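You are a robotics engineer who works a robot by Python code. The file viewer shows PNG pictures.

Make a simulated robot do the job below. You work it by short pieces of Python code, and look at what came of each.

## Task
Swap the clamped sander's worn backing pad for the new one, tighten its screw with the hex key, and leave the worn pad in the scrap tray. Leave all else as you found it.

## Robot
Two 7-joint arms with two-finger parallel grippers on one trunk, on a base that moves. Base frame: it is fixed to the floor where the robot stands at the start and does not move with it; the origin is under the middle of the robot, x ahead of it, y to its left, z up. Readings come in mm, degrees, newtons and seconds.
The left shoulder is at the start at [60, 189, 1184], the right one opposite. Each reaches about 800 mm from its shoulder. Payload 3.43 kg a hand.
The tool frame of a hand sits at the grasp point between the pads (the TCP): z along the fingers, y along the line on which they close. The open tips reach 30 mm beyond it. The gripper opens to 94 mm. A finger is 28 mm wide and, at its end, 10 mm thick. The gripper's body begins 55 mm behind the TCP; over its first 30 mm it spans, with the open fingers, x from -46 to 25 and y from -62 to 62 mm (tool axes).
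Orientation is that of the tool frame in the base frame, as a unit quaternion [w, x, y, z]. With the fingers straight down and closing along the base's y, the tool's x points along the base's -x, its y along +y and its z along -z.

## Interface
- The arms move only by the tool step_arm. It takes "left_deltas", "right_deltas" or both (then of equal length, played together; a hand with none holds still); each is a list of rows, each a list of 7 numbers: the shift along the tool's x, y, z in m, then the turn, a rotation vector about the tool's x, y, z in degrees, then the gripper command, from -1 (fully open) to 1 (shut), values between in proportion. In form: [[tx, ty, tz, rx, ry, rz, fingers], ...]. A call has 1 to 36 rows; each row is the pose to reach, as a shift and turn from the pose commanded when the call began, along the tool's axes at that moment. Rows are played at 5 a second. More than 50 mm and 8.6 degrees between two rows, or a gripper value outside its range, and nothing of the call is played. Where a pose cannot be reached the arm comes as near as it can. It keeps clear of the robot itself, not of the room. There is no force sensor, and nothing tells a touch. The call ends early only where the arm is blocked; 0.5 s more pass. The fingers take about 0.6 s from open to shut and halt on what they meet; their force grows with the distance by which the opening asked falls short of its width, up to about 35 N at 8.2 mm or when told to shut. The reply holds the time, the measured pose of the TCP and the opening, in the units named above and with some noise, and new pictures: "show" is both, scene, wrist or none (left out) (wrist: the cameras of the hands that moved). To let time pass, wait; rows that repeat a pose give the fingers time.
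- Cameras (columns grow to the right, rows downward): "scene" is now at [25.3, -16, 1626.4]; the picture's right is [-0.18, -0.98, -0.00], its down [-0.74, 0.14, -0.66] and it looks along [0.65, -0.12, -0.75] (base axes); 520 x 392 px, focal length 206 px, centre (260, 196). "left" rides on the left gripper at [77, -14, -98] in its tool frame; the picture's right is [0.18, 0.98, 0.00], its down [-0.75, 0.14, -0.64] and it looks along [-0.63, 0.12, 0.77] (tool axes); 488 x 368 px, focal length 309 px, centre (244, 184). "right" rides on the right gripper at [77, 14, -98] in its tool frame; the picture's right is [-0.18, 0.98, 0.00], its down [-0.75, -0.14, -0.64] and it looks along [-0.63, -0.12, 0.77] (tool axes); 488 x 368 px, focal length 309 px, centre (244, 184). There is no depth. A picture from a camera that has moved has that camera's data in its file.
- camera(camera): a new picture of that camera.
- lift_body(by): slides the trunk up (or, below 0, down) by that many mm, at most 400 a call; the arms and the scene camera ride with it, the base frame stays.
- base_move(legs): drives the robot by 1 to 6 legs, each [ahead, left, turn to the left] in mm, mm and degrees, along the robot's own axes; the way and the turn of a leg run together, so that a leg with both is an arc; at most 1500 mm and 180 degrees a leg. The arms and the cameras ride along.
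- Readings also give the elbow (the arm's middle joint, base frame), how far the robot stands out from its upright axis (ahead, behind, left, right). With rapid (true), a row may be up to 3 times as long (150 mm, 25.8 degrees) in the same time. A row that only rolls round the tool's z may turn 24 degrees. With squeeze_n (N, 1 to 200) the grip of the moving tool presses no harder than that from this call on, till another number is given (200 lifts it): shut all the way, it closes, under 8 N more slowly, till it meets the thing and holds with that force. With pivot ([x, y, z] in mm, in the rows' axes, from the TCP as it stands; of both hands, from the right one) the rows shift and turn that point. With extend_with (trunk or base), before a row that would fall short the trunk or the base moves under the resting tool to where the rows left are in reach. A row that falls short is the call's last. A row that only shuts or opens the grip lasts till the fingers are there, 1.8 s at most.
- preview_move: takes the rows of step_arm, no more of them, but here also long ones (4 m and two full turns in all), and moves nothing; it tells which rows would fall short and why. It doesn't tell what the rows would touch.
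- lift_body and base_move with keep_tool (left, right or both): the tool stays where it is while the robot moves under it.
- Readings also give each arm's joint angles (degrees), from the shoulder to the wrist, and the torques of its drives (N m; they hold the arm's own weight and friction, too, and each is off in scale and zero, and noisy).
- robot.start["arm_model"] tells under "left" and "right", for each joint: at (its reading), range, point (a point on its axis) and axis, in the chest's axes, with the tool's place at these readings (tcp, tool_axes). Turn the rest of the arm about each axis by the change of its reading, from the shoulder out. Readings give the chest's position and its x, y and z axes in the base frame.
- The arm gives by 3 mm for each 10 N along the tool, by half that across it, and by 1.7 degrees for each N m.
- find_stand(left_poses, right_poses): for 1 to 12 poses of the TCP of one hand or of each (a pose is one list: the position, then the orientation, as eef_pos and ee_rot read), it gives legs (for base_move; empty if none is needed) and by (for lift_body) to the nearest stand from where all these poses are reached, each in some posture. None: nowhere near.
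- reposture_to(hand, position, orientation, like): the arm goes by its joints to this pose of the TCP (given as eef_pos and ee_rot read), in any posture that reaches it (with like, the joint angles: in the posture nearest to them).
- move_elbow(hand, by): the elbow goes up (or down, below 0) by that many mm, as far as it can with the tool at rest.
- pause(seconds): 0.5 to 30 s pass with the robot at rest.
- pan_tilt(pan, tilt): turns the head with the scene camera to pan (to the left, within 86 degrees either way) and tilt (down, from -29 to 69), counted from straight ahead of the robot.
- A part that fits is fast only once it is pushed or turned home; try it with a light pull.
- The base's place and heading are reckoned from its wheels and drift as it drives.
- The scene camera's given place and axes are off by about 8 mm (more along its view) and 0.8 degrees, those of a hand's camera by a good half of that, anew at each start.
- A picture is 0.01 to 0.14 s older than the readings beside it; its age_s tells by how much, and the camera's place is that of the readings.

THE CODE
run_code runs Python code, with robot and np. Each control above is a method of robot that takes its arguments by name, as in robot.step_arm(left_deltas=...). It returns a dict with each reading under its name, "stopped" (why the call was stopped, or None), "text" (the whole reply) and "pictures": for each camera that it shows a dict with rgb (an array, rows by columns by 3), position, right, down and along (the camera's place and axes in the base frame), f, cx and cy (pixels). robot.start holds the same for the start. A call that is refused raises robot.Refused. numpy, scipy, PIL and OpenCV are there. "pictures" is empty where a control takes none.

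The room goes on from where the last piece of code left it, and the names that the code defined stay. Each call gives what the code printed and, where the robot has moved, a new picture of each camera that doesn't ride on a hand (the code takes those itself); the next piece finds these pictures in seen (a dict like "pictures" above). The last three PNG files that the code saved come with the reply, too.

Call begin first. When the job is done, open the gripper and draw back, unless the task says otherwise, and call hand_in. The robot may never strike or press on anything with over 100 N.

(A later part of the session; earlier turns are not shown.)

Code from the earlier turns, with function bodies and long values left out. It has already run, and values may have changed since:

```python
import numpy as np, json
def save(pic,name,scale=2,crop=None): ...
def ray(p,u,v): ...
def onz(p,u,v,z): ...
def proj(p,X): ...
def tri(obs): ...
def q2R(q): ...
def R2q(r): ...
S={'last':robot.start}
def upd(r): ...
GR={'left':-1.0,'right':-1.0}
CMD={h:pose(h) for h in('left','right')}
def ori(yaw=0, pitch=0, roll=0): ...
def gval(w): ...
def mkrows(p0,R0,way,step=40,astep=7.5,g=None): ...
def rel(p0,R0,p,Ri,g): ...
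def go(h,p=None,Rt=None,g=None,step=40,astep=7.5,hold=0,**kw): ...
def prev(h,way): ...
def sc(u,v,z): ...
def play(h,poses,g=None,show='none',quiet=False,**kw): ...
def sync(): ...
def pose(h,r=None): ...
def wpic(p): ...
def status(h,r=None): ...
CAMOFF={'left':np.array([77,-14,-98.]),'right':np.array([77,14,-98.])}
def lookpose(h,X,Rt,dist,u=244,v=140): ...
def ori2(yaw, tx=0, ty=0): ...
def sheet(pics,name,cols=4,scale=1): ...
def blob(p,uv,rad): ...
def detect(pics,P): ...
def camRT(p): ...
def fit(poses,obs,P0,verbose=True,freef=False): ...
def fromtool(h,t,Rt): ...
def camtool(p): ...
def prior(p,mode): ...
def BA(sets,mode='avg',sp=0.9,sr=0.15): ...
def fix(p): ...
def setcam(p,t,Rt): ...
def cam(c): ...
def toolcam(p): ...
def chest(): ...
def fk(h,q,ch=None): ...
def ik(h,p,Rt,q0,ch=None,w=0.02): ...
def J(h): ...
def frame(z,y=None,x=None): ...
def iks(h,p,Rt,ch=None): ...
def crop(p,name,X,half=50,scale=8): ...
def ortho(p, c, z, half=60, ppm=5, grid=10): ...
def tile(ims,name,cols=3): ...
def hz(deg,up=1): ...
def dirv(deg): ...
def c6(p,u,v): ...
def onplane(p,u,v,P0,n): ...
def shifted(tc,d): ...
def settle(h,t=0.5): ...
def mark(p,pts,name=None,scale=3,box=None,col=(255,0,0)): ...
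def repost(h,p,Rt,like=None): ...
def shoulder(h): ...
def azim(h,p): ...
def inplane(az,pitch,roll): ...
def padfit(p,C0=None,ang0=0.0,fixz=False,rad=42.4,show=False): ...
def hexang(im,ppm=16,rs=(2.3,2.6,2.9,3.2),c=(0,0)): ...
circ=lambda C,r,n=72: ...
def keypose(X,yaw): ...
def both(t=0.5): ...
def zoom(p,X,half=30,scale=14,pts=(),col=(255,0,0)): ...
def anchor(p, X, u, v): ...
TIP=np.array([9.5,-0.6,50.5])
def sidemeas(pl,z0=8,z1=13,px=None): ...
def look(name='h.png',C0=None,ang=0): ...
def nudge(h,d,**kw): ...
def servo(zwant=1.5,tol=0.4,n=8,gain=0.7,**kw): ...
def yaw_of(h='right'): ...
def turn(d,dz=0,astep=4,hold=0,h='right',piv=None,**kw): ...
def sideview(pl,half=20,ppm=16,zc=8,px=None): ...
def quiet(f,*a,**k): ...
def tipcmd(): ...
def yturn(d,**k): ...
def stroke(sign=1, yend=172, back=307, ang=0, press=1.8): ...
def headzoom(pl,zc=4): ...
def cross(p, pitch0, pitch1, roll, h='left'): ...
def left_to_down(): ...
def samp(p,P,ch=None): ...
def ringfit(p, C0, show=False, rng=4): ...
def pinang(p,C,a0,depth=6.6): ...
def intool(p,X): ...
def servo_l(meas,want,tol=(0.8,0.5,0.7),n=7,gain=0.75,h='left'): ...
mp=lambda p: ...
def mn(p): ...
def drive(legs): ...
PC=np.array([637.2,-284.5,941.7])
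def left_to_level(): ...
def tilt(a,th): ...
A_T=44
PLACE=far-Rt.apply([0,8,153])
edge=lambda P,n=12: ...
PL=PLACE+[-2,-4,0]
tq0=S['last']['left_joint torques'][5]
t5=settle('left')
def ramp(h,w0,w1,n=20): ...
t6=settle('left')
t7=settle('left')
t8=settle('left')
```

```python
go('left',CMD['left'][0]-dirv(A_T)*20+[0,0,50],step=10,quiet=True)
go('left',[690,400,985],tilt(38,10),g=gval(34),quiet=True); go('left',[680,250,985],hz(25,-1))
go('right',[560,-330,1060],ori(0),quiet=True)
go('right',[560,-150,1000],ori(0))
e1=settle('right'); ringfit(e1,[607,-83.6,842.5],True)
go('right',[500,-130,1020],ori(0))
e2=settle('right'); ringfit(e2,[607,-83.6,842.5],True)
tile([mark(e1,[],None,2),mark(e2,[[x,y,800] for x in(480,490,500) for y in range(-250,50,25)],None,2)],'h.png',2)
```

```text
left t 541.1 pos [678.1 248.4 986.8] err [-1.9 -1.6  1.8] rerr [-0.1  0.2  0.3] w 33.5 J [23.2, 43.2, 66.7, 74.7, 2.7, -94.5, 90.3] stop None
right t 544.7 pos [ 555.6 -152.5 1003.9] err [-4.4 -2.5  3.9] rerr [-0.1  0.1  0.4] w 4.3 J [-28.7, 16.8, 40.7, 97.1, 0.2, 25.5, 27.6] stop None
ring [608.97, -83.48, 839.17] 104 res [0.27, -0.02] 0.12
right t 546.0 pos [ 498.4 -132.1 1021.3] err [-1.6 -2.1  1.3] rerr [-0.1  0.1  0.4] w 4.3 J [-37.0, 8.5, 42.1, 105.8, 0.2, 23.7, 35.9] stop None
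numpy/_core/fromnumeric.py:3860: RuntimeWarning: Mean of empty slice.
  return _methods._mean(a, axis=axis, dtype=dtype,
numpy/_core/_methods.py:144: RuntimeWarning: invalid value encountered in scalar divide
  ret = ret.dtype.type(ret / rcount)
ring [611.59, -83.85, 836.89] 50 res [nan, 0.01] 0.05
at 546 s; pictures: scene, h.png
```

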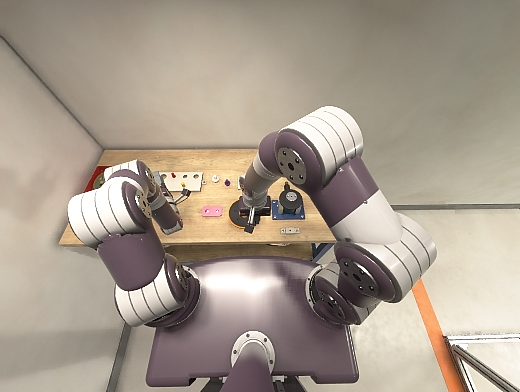

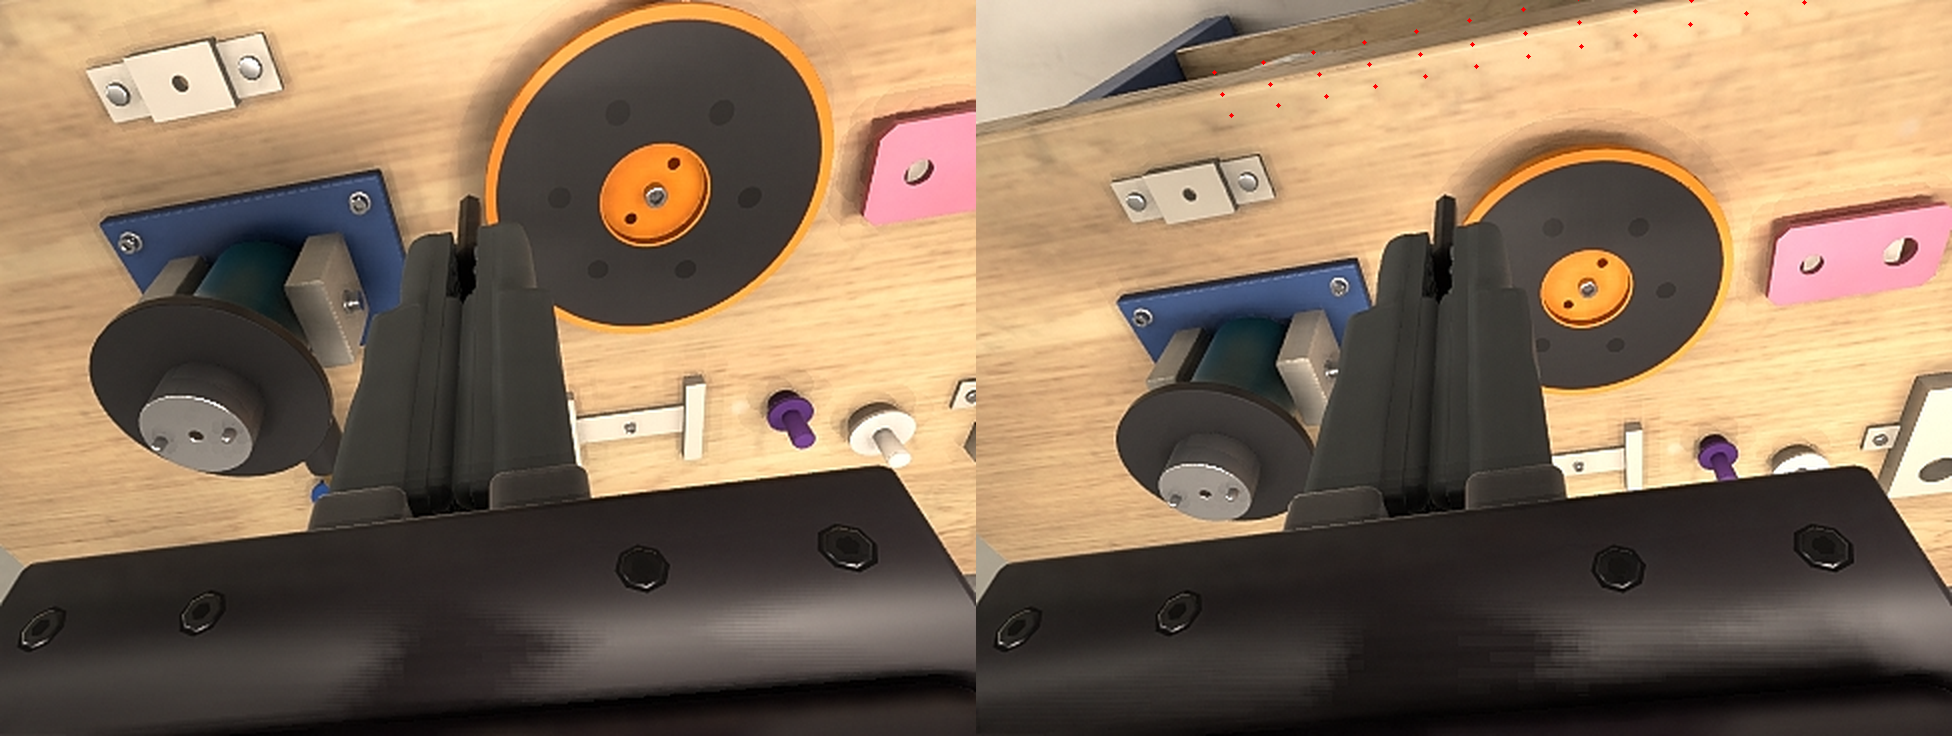

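```python
NP=np.array([607.0,-83.6,842.6])
print(pinang(e1,ringfit(e1,NP),-40),pinang(e2,ringfit(e2,NP),-40))
A_N=-5
c0,Rc0=chest(); print(c0)
tests=[('left','pre',NP-dirv(A_N)*118-[0,0,8],hz(A_N,-1)),('left','pick',NP-dirv(A_N)*82-[0,0,8],hz(A_N,-1)),('left','up',NP-dirv(A_N)*82+[0,0,130],hz(A_N,-1)),('left','place',PC-dirv(A_N-51)*82-[0,0,8],hz(A_N-51,-1)),('right','key',PC+[0,0,50],ori()),('right','key hi',PC+[0,0,110],ori())]
for d in([0,0,0],[-90,-40,-60],[-100,-80,-100],[-130,-80,-60]):
    print(d)
    for h,n,p,Rt in tests: print('  ',n,[q.round(0).astype(int).tolist() for q in iks(h,p,Rt,(c0+d,Rc0))])
```

```text
(np.float64(-40.11414441815053), np.float64(30.59231145945079), array([609.8, -83.4, 832.6])) (np.float64(-40.21726722449206), np.float64(30.436638588551777), array([610.7, -84. , 832.7]))
[ 192.3 -124.6 1230.5]
[0, 0, 0]
   pre [[-74, 81, 72, 49, 71, -98, 112]]
   pick [[-60, 80, 74, 46, 57, -101, 106]]
   up [[-60, 32, 95, 71, 57, -100, 105]]
   place [[-26, 56, 66, 65, -30, -96, 87]]
   key [[-5, 28, 32, 91, 0, 28, 4]]
   key hi [[-5, 21, 29, 94, 0, 36, 4]]
[-90, -40, -60]
   pre [[-32, 59, 87, 53, 29, -106, 99]]
   pick [[-27, 60, 81, 54, 23, -103, 96]]
   up [[-27, 14, 93, 81, 23, -97, 93]]
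   place [[-12, 50, 55, 71, -43, -87, 93]]
   key [[-9, 39, 19, 72, 0, 49, 8]]
   key hi [[-9, 45, -6, 85, 0, 55, 8]]
[-100, -80, -100]
   pre [[-16, 46, 92, 62, 12, -109, 94]]
   pick [[-14, 48, 85, 63, 9, -105, 92]]
   up [[-14, 8, 85, 95, 9, -98, 91]]
   place [[-5, 52, 34, 93, -51, -89, 91]]
   key [[-13, 51, -8, 82, 0, 55, 13]]
   key hi []
[-130, -80, -60]
   pre [[-13, 61, 79, 57, 9, -107, 93]]
   pick [[-11, 62, 73, 57, 7, -102, 91]]
   up [[-11, 20, 85, 81, 7, -96, 91]]
   place [[-4, 55, 47, 70, -51, -84, 97]]
   key []
   key hi []
at 546 s; pictures: none, as the robot has not moved
```

```python
go('right',[590,-300,1050],ori(0),quiet=True)
r=drive([[-85,-50,0]]); upd(robot.lift_body(by=-30)); 
for h in CMD: CMD[h]=(pose(h)[0],CMD[h][1])
go('right',[570,-135,960],ori(0)); e3=settle('right'); C=ringfit(e3,NP,True); print(pinang(e3,C,-40))
go('right',[570,-135,1040],ori(0),quiet=True)
go('right',[600,-330,1030],ori(0)); e4=settle('right')
tile([ortho(e3,NP[:2],836,30,10,5),ortho(e4,PC[:2],925.7,30,10,5),mark(e4,[],None,1.2)],'o.png',3)
```

```text
base None [142.5, -142.2, 13.1] [ 107.2 -175.7 1231.2]
right t 552.4 pos [ 565.8 -135.4  961.3] err [-4.2 -0.4  1.3] rerr [0.  0.2 0.5] w 4.3 J [-30.1, 39.4, 28.9, 71.8, 0.1, 40.0, 29.1] stop None
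ring [608.35, -84.17, 840.57] 104 res [0.19, -0.03] 0.11
(np.float64(-40.137954433992185), np.float64(30.608648151256094), array([608.9, -84. , 834. ]))
right t 556.0 pos [ 601.4 -331.1 1031.6] err [ 1.4 -1.1  1.6] rerr [-0.1  0.2  0.5] w 4.3 J [-4.8, 27.2, 28.3, 80.1, -0.1, 44.5, 4.0] stop None
at 557 s; pictures: scene, o.png
```

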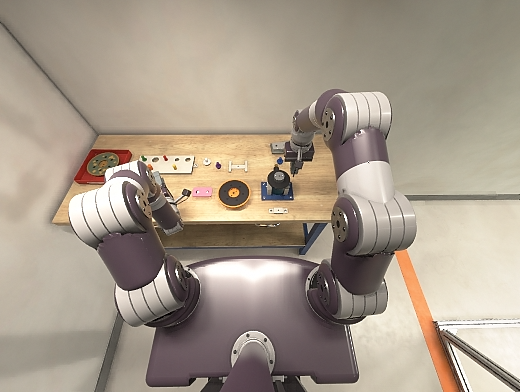

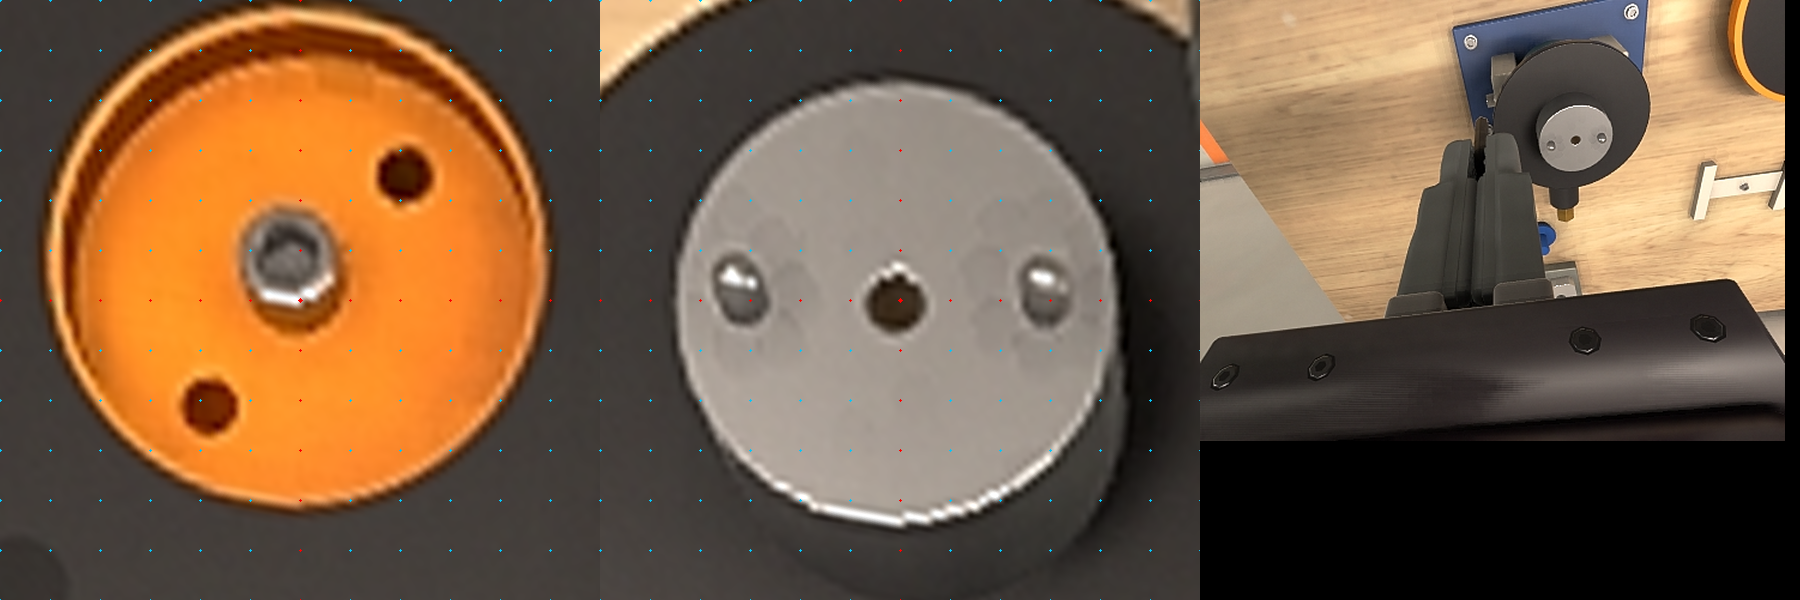

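```python
upd(robot.pause(seconds=0.5)); status('left'); status('right'); print(CMD['left'][0], GR)
PC=np.array([637.0,-284.0,941.7]); HEAD=PC-[0,0,0.8]; NP=np.array([607.9,-83.4,842.6])
go('right',[590,-440,1040],ori(0),quiet=True)
pre=NP-dirv(A_N)*120-[0,0,8]
way=[(np.array([540,60,950.]),hz(10,-1)),(pre+[0,0,100],hz(A_N,-1)),(pre+[0,0,25],hz(A_N,-1)),(pre,hz(A_N,-1)),(NP-dirv(A_N)*82-[0,0,8],hz(A_N,-1))]
r=prev('left',way)
if 'every row' in r['text']:
    for w in way[:3]:
        go('left',*w,step=20,astep=5)
        if S['fail']: break
    n2=settle('left')
    tile([mark(n2,circ(NP,75)+circ(NP-[0,0,16],73)+[[484,y,800] for y in range(-200,100,10)],None,3)],'h.png',1)
```

```text
left t 557.0 pos [591.4 200.4 957.2] err [-0.6 -0.9 -0.5] rerr [-0.2  0.2  0.2] w 33.5 J [23.2, 43.9, 66.8, 74.0, 2.6, -94.6, 90.3] stop None
right t 557.0 pos [ 599.4 -330.  1030.5] err [-0.6 -0.   0.5] rerr [-0.1  0.4  0.5] w 4.3 J [-4.8, 27.2, 28.3, 80.1, 0.0, 44.5, 3.9] stop None
[592.  201.3 957.7] {'left': 0.276595744680851, 'right': 1.0}
every row is in reach
left t 560.7 pos [541.6  60.7 948.9] err [ 1.6  0.7 -1.1] rerr [-0.4 -0.2  0. ] w 33.5 J [4.2, 37.1, 83.0, 76.5, 6.6, -106.6, 92.3] stop None
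left t 563.6 pos [487.5 -72.8 932.5] err [-0.8  0.1 -2.1] rerr [-0.   0.   0.1] w 33.5 J [-30.0, 40.3, 87.9, 74.6, 27.4, -110.4, 100.3] stop None
left t 564.8 pos [487.4 -72.9 860.3] err [-1.   0.1  0.7] rerr [-0.  -0.1  0.2] w 33.5 J [-29.9, 62.4, 83.4, 55.6, 27.2, -109.4, 99.7] stop None
at 565 s; pictures: scene, h.png
```

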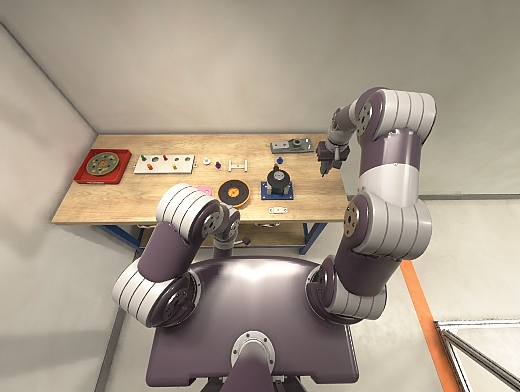

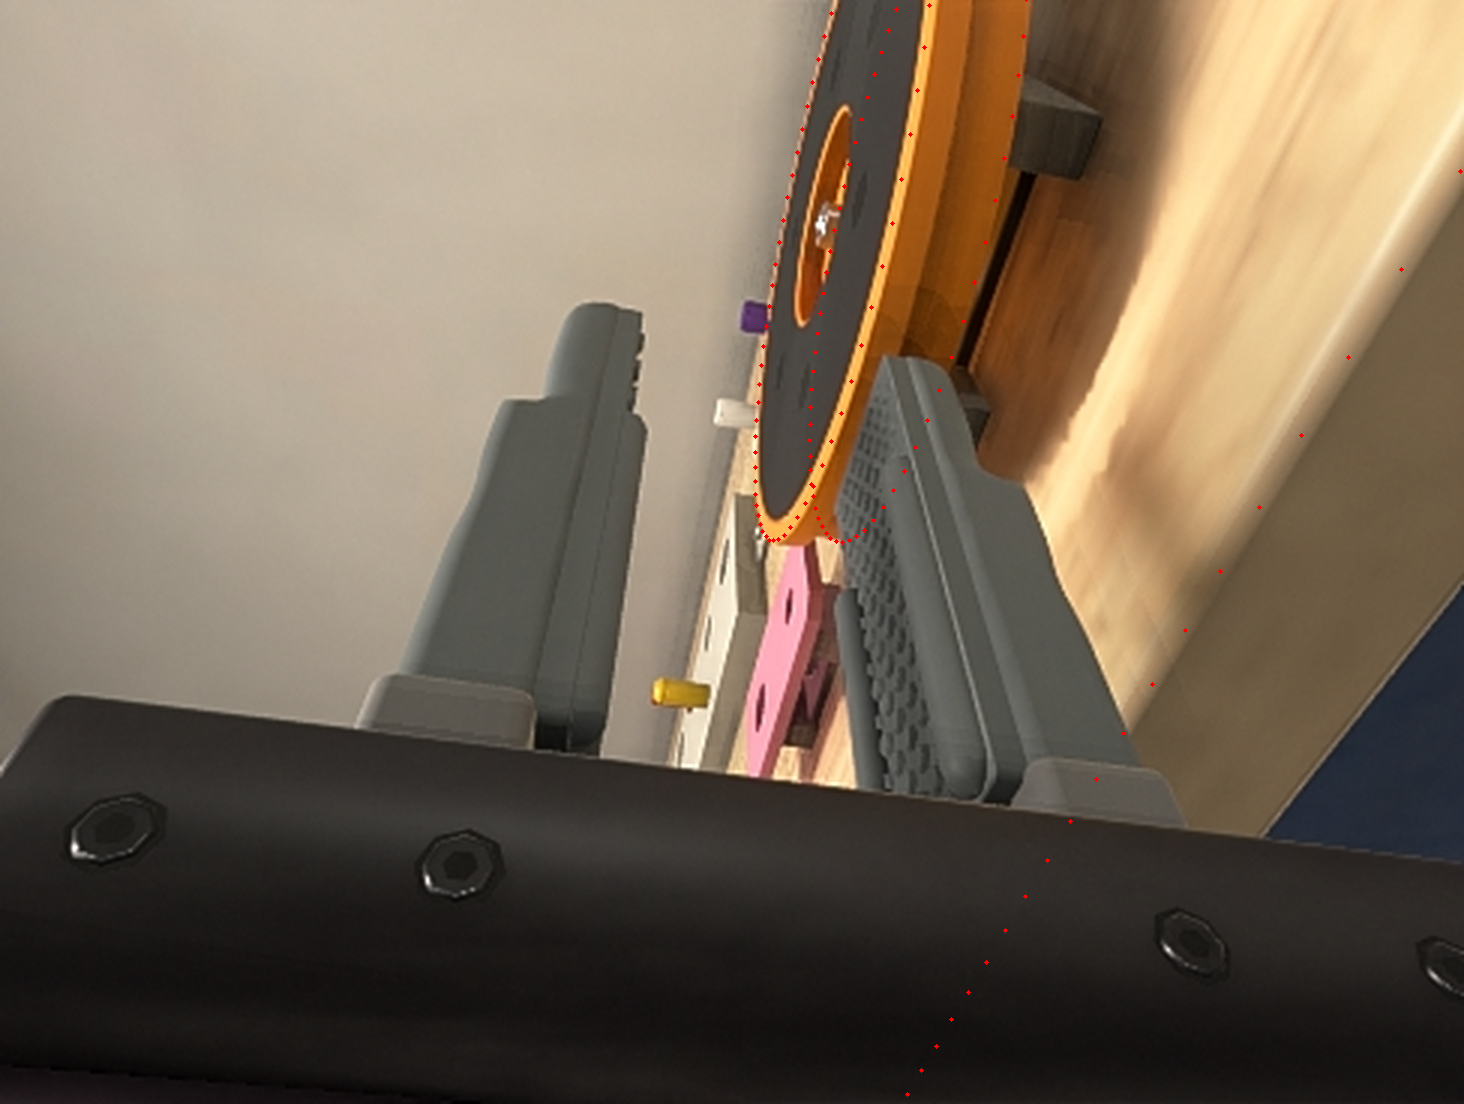

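```python
print(onz(n2,1083/3,180/3,800),onz(n2,1100/3,125/3,800),onz(n2,983/3,440/3,800),onz(n2,990/3,410/3,800))
go('left',pre,step=6,g=gval(28))
n3=settle('left'); print('pad in tool',intool(n3,NP))
tile([mark(n3,circ(NP,75)+circ(NP-[0,0,16],73),None,3)],'h.png',1)
```

```text
[ 573.3 -108.5  800. ] [ 575.1 -118.1  800. ] [573.5 -51.5 800. ] [575.9 -57.9 800. ]
left t 566.6 pos [488.  -72.2 834.1] err [-0.4  0.7 -0.5] rerr [-0.1 -0.   0.2] w 27.6 J [-29.7, 69.0, 82.6, 48.0, 26.6, -107.7, 98.6] stop None
pad in tool [  1.   -7.1 119.9]
at 567 s; pictures: scene, h.png
```

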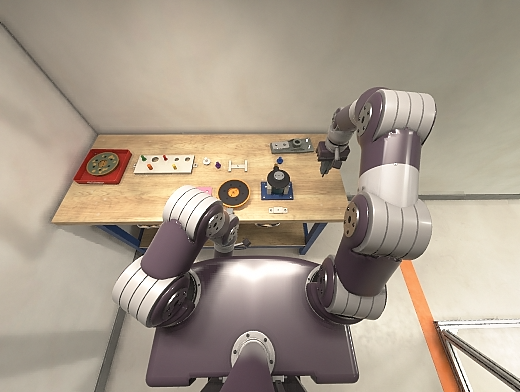

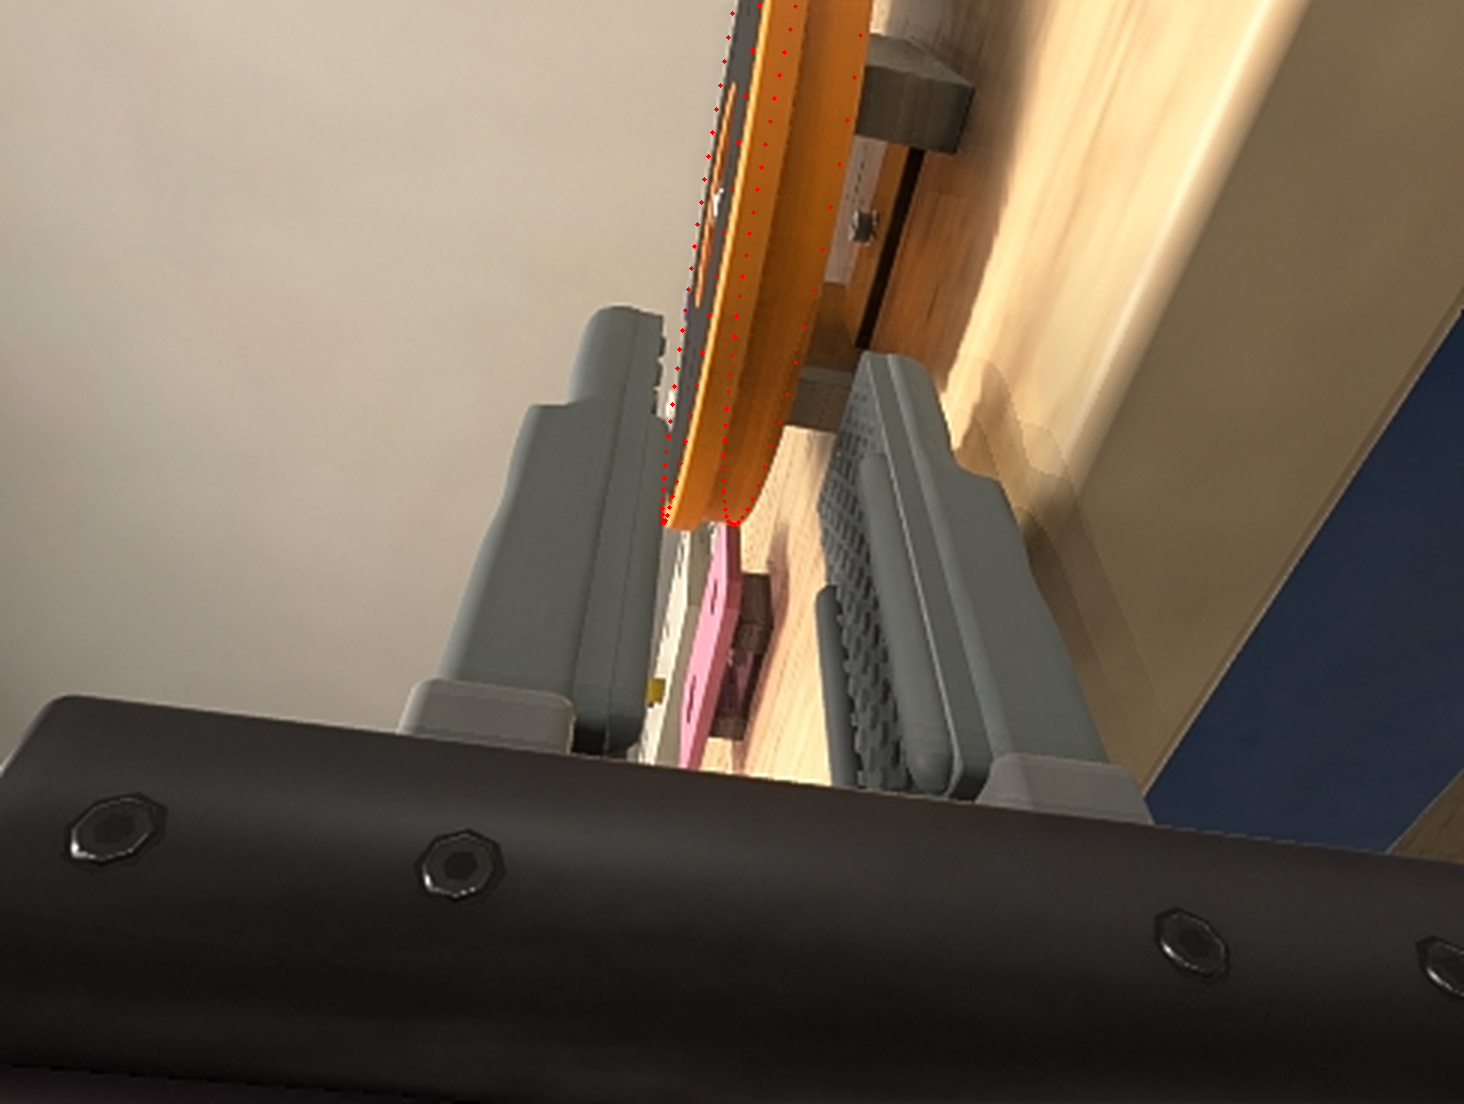

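```python
go('left',NP-dirv(A_N)*81-[0,0,8.3],step=6)
print(S['last']['left_joint torques'])
ramp('left',28,14,8); go('left',g=1.0,hold=3)
n4=settle('left'); NEWIN=intool(n4,NP); print('pad in tool',NEWIN,S['last']['left_joint torques'])
nudge('left',[0,0,30],step=3)
n5=settle('left'); print(S['last']['left_joint torques'])
tile([mark(n4,circ(NP,75),None,2),mark(n5,[],None,2)],'h.png',2)
```

```text
left t 568.9 pos [528.2 -75.2 833.7] err [ 1.   1.1 -0.6] rerr [-0.1  0.1  0.1] w 27.6 J [-24.1, 69.1, 78.5, 46.8, 20.2, -103.5, 94.9] stop None
[0.04, -10.54, -2.35, -0.3, 0.09, -1.39, 0.02]
left t 571.2 pos [528.  -74.9 834. ] err [ 0.8  1.5 -0.3] rerr [-0.1  0.1  0.1] w 15.9 J [-23.9, 68.9, 78.6, 46.9, 20.0, -103.5, 95.0] stop None
left t 572.4 pos [525.6 -75.3 834.5] err [-1.6  1.   0.2] rerr [0.1 0.2 0.1] w 15.4 J [-23.9, 69.0, 78.6, 46.9, 20.0, -103.6, 95.0] stop None
pad in tool [ 1.2 -8.3 81.3] [0.13, -10.43, -2.58, -0.47, 0.18, -1.42, -0.02]
left t 575.4 pos [526.4 -75.2 863.9] err [-0.8  1.1 -0.4] rerr [0.1 0.2 0.1] w 15.4 J [-24.3, 59.7, 82.2, 53.3, 20.5, -104.2, 95.2] stop None
[-0.09, -10.84, -3.3, -0.65, 0.15, -1.74, 0.0]
at 576 s; pictures: scene, h.png
```

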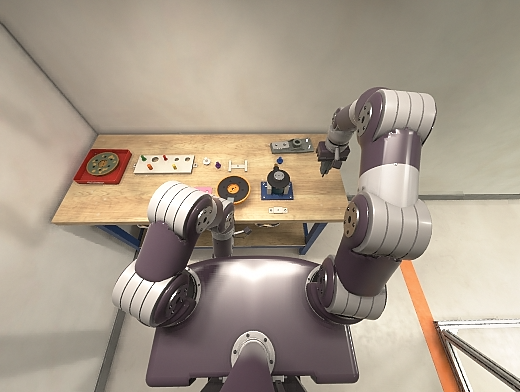

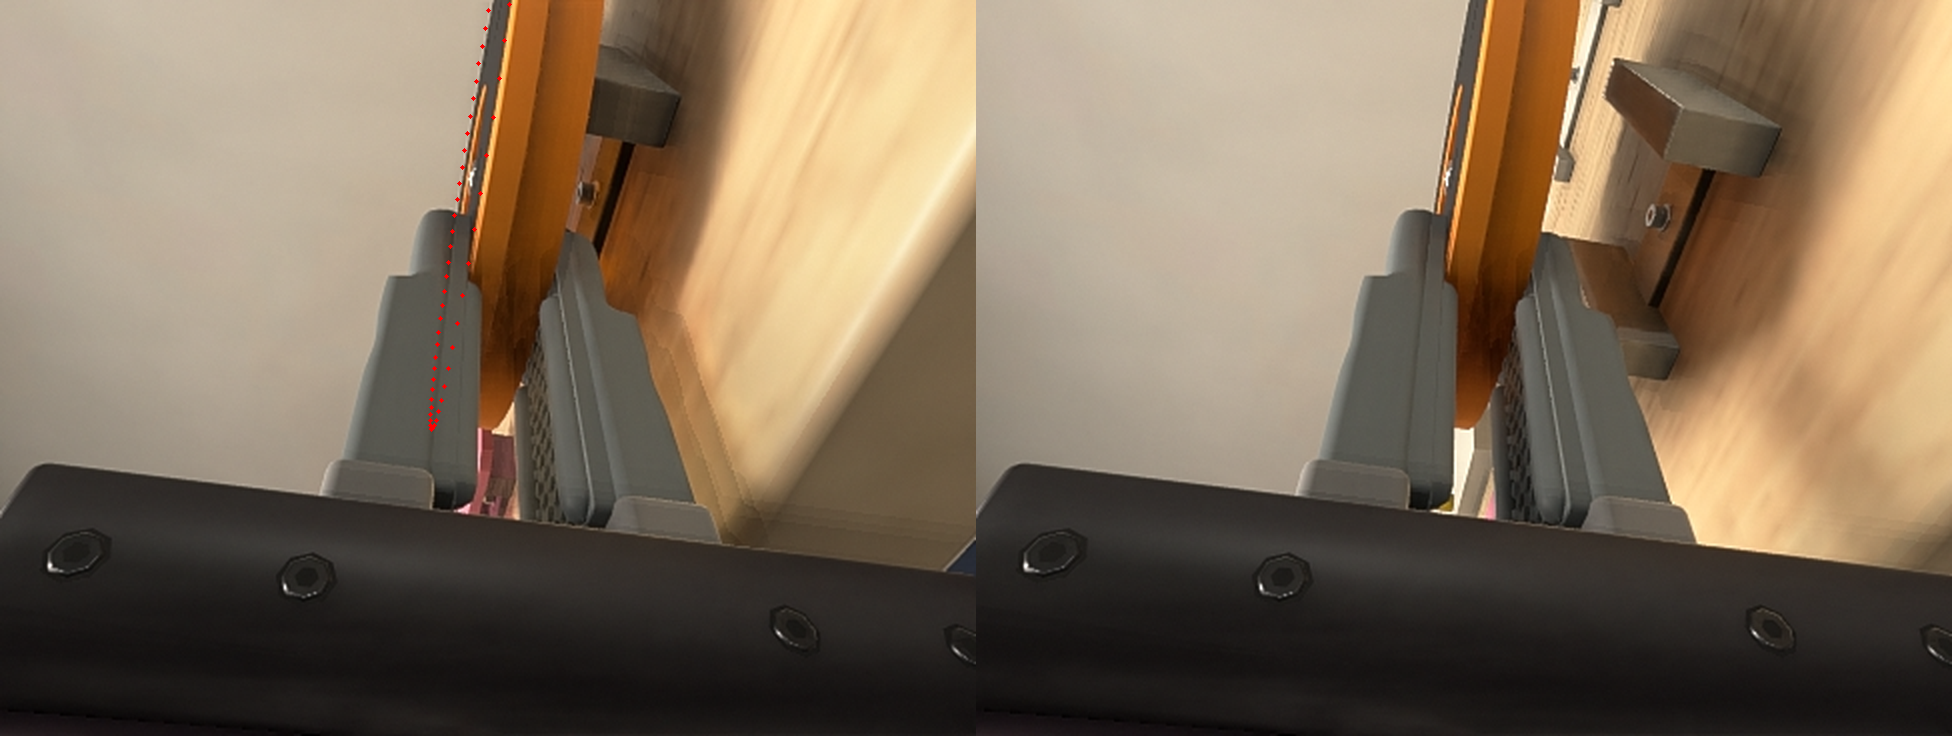

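```python
A_P=A_N-49.9
RP=hz(A_P,-1)
def padpose(C,Rt=None): 
    Rt=Rt or RP; return np.array(C,float)-Rt.apply(NEWIN),Rt
wl=[(CMD['left'][0]+[0,0,95],hz(A_N,-1)),padpose([615,-130,965],hz(-35,-1)),padpose(PC+[-10,125,16]),padpose(PC+[0,0,16]),padpose(PC)]
r=prev('left',wl)
Ro=ori2(-90,0,13); po=lookpose('right',PC-[0,0,16],Ro,225,244,62); print(po,po+Ro.apply(CAMOFF['right']),po+Ro.apply(TIP))
r2=prev('right',[([610,-400,1045],ori(-60)),(po,Ro)])
if 'every row' in r['text'] and 'every row' in r2['text']:
    for w in wl[:3]:
        go('left',*w,step=15,astep=4)
        if S['fail'] or S['last']['left_grip_width']<13: break
    go('right',[610,-400,1045],ori(-60),quiet=True); go('right',po,Ro,step=20)
    o1=settle('right',1.0)
    tile([ortho(o1,PC[:2],925.7,30,12,5),mark(o1,[],None,2)],'o.png',2)
```

```text
every row is in reach
[ 636.8 -317.3 1036.6] [ 650.8 -264.3 1149.4] [ 636.2 -296.7  989.5]
every row is in reach
left t 577.7 pos [526.6 -75.  959.6] err [-0.6  1.4  0.3] rerr [0.1 0.1 0.1] w 15.4 J [-24.2, 33.2, 85.2, 77.4, 20.5, -104.8, 95.4] stop None
left t 579.8 pos [549.6 -82.8 954.3] err [ 0.5 -0.3 -2.4] rerr [ 0.  -0.3  0.1] w 15.4 J [6.4, 36.6, 80.1, 71.9, -41.2, -96.8, 84.2] stop None
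left t 581.2 pos [582.2 -91.5 947.5] err [ 1.   0.4 -1.9] rerr [0.  0.3 0.3] w 15.4 J [12.5, 45.9, 68.6, 60.6, -66.8, -88.0, 94.6] stop None
right t 584.6 pos [ 636.7 -315.5 1035.6] err [-0.1  1.8 -1. ] rerr [0.1 0.4 0.4] w 4.3 J [-0.7, 34.4, 25.0, 71.1, 16.8, 51.0, 79.1] stop None
at 586 s; pictures: scene, o.png
```

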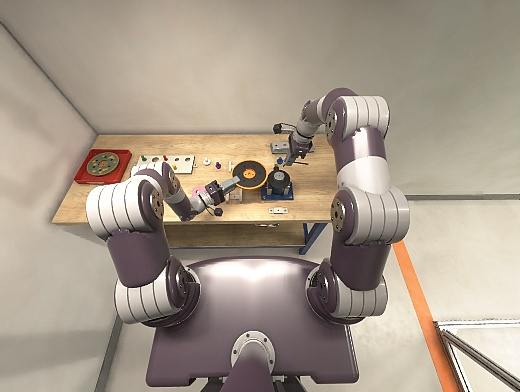

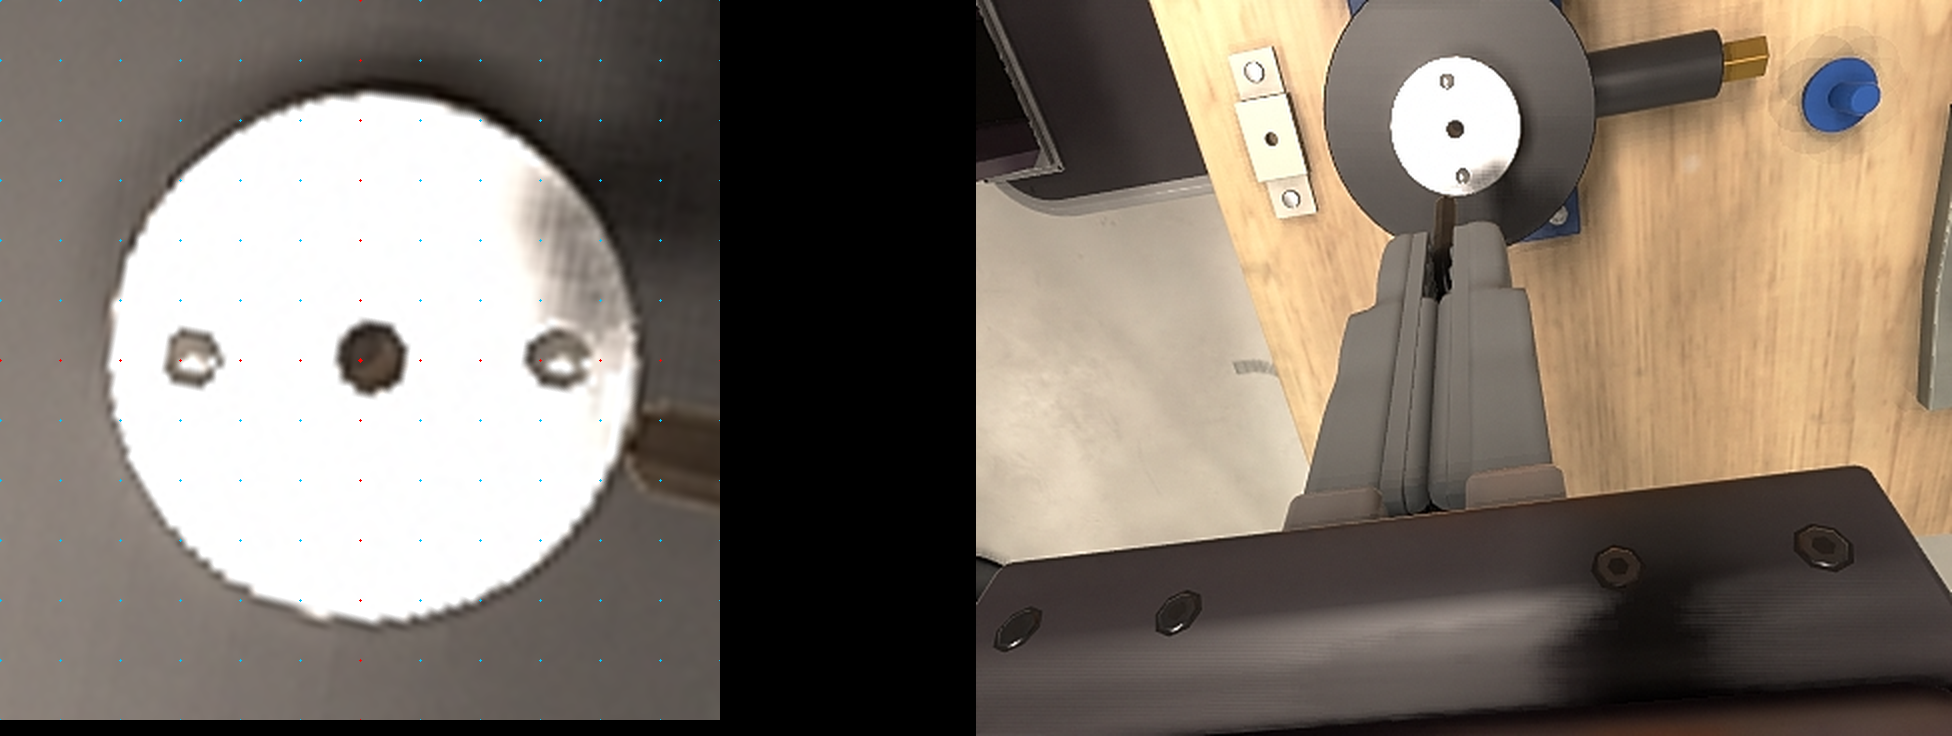

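```python
SP=np.array([637.25,-285.0,941.7])
def patch_shift(p,ref,box=(405,22,462,75)):
    a=ref['rgb'][box[1]:box[3],box[0]:box[2]].astype(np.float32); b=p['rgb'][box[1]:box[3],box[0]:box[2]].astype(np.float32)
    fa=(a[...,2]-a[...,0]); fb=(b[...,2]-b[...,0])
    def cen(f):
        lo,hi=np.median(f[:3]),np.percentile(f,92); w=np.clip(((f-lo)/(hi-lo)-0.45)/0.25,0,1); yy,xx=np.indices(w.shape); return np.array([(w*xx).sum(),(w*yy).sum()])/w.sum()
    return cen(fb)-cen(fa)
def obs(name='h.png'):
    p=settle('right',0.6); sh=patch_shift(p,o1)
    q=dict(p); q.update({k:o1[k] for k in('position','right','down','along')})
    C0=pose('left')[0]+CMD['left'][1].apply(NEWIN)
    C=ringfit(q,C0,rng=5); pa=pinang(q,C,-90)
    print('shift px',sh.round(2).tolist(),'pad-seat',(C-SP).round(2).tolist(),'ang',None if pa is None else (round(pa[0]+90,2),(pa[2]-SP)[:2].round(2).tolist()),'left z',round(C0[2]-SP[2],1),S['last']['left_joint torques'],S['last']['left_grip_width'])
    if name: tile([ortho(q,SP[:2],C[2]-6.6,30,12,5),mark(cam('left'),[],None,2)],name,2)
    return C-SP,pa,q
go('left',*padpose(PC+[0,0,17]),step=12)
d,pa,q=obs()
```

```text
left t 588.2 pos [ 591.2 -215.8  948.7] err [-0.   1.  -1.7] rerr [-0.1  0.3  0.4] w 15.4 J [-11.1, 47.1, 66.8, 60.2, -43.2, -85.5, 94.2] stop None
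shift px [0.07, -0.45] pad-seat [-0.52, 1.26, 15.07] ang (np.float64(0.05), [-0.62, 1.24]) left z 15.4 [-0.04, -13.59, -6.99, -2.2, 0.12, -1.76, 0.0] 15.4
at 589 s; pictures: scene, h.png
```

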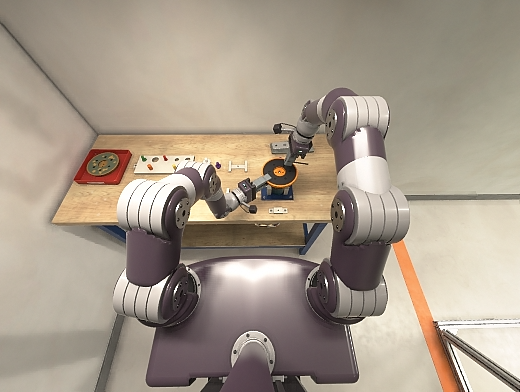

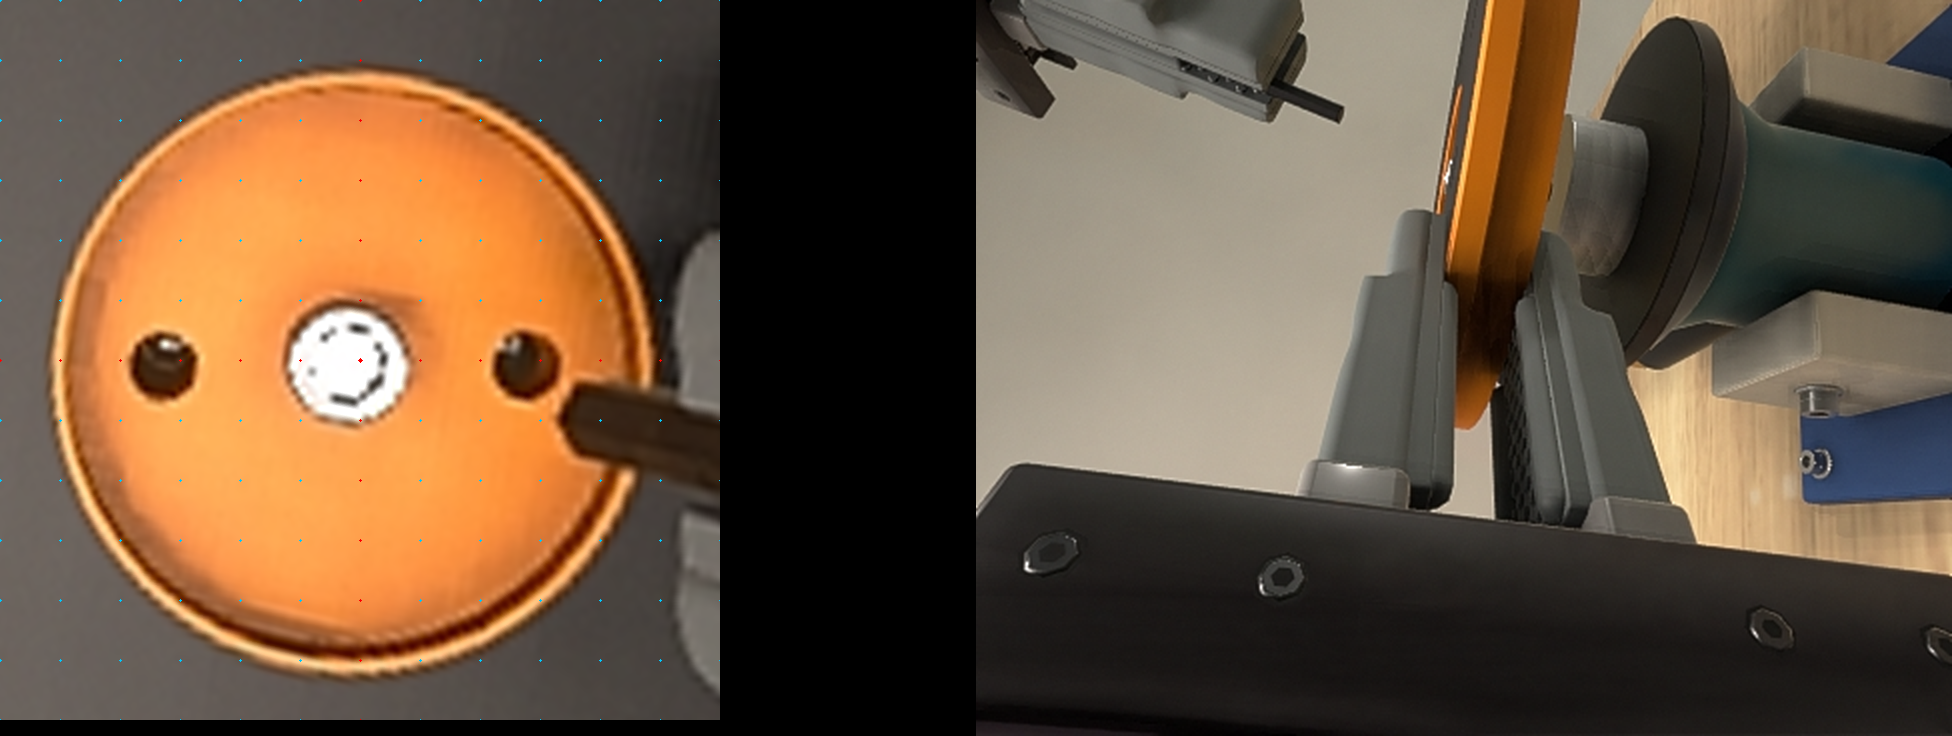

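```python
def corr(d,p):
    sh=patch_shift(p,o1); v=(o1['right']*sh[0]+o1['down']*sh[1])*0.8; return d[:2]-v[:2]
e=corr(d,q); nudge('left',[-e[0],-e[1],-(d[2]-8.5)],step=2,hold=1,quiet=True)
for i in range(6):
    d,pa,q=obs(None); e=corr(d,q); print('  e',e.round(2).tolist())
    if np.linalg.norm(e)<0.5: break
    nudge('left',[-e[0]*0.7,-e[1]*0.7,0.5*(8.5-d[2]) if abs(8.5-d[2])>1 else 0],hold=1,quiet=True)
nudge('left',[0,0,-5],step=1.2,hold=1)
d,pa,q=obs()
```

```text
shift px [0.03, -0.43] pad-seat [0.69, 0.13, 9.91] ang (np.float64(0.1), [0.71, 0.06]) left z 10.3 [-0.09, -13.73, -6.99, -2.25, 0.12, -1.74, -0.01] 15.4
  e [0.62, -0.17]
shift px [0.07, -0.44] pad-seat [0.72, 0.52, 8.37] ang (np.float64(0.23), [0.72, 0.46]) left z 7.4 [-0.09, -13.82, -6.89, -2.27, 0.13, -1.73, -0.01] 15.4
  e [0.62, 0.22]
shift px [0.07, -0.44] pad-seat [0.71, 0.54, 8.45] ang (np.float64(0.22), [0.73, 0.46]) left z 7.4 [-0.12, -13.8, -7.01, -2.22, 0.14, -1.72, 0.01] 15.4
  e [0.61, 0.24]
shift px [0.06, -0.45] pad-seat [0.31, -0.46, 8.81] ang (np.float64(0.06), [0.15, -0.5]) left z 8.9 [-0.09, -13.66, -6.95, -2.32, 0.09, -1.74, 0.0] 15.4
  e [0.22, -0.77]
shift px [0.07, -0.44] pad-seat [0.37, 0.26, 8.5] ang (np.float64(-0.12), [0.26, 0.19]) left z 8.5 [-0.06, -13.73, -7.01, -2.27, 0.14, -1.75, 0.0] 15.4
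  e [0.27, -0.05]
left t 596.6 pos [ 590.4 -216.2  936.8] err [-0.   1.2 -1.4] rerr [-0.1  0.1  0.5] w 15.4 J [-11.1, 50.1, 66.1, 58.2, -43.2, -85.9, 93.9] stop None
shift px [0.06, -0.55] pad-seat [-0.29, 1.18, 4.13] ang (np.float64(0.12), [-0.33, 1.2]) left z 3.4 [0.05, -12.66, -6.06, -1.67, 0.03, -1.39, 0.0] 15.4
at 597 s; pictures: scene, h.png
```

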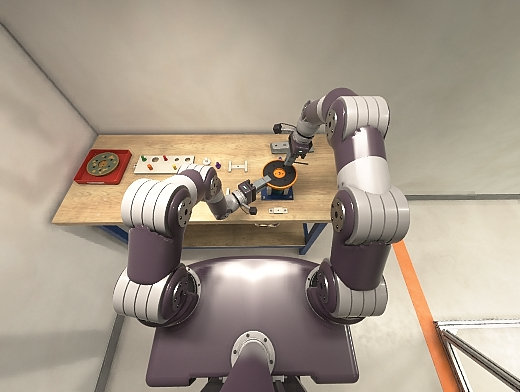

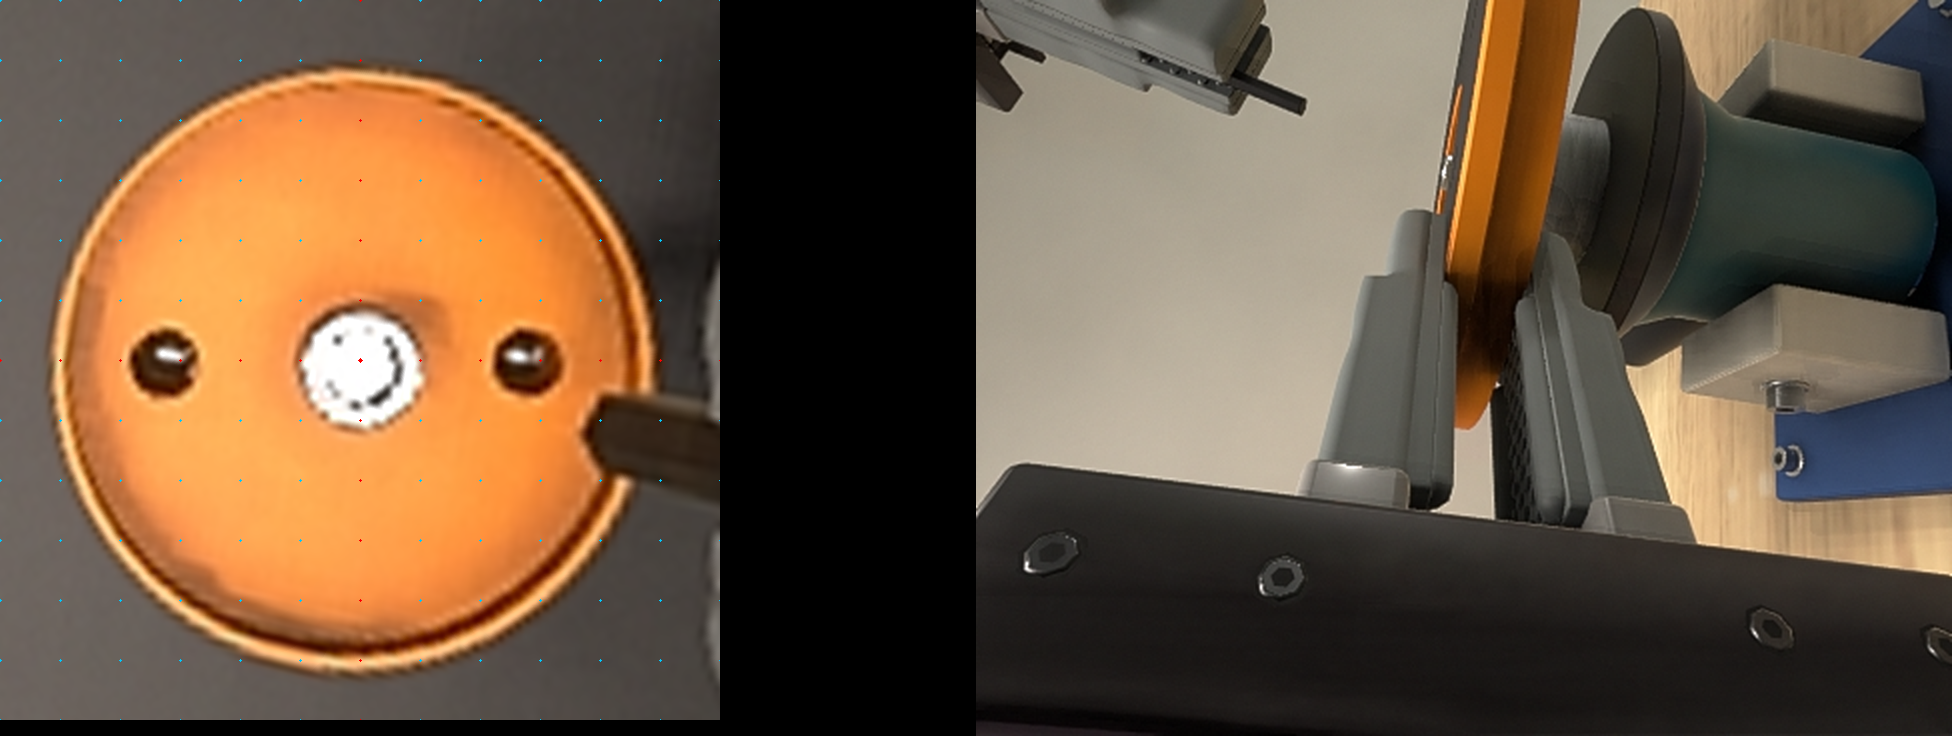

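```python
nudge('left',[0.3,-1.1,-1],hold=2,quiet=True); d,pa,q=obs(None)
nudge('left',[0,0,-3],step=1,hold=1); d,pa,q=obs()
```

```text
shift px [0.03, -0.36] pad-seat [-0.15, -0.09, 2.5] ang (np.float64(0.02), [-0.28, -0.04]) left z 1.9 [-0.32, -13.8, -6.79, -2.13, -0.02, -1.78, 0.0] 15.4
left t 599.3 pos [ 591.6 -217.   933.5] err [ 0.9  1.5 -0.7] rerr [-0.1 -0.   0.2] w 15.4 J [-11.3, 51.3, 65.6, 57.2, -43.2, -85.9, 94.0] stop None
shift px [0.13, -0.31] pad-seat [0.23, -0.22, -0.14] ang (np.float64(-0.06), [0.13, -0.1]) left z 0.1 [-0.09, -13.41, -6.9, -2.42, 0.37, -1.23, 0.01] 15.4
at 600 s; pictures: scene, h.png
```

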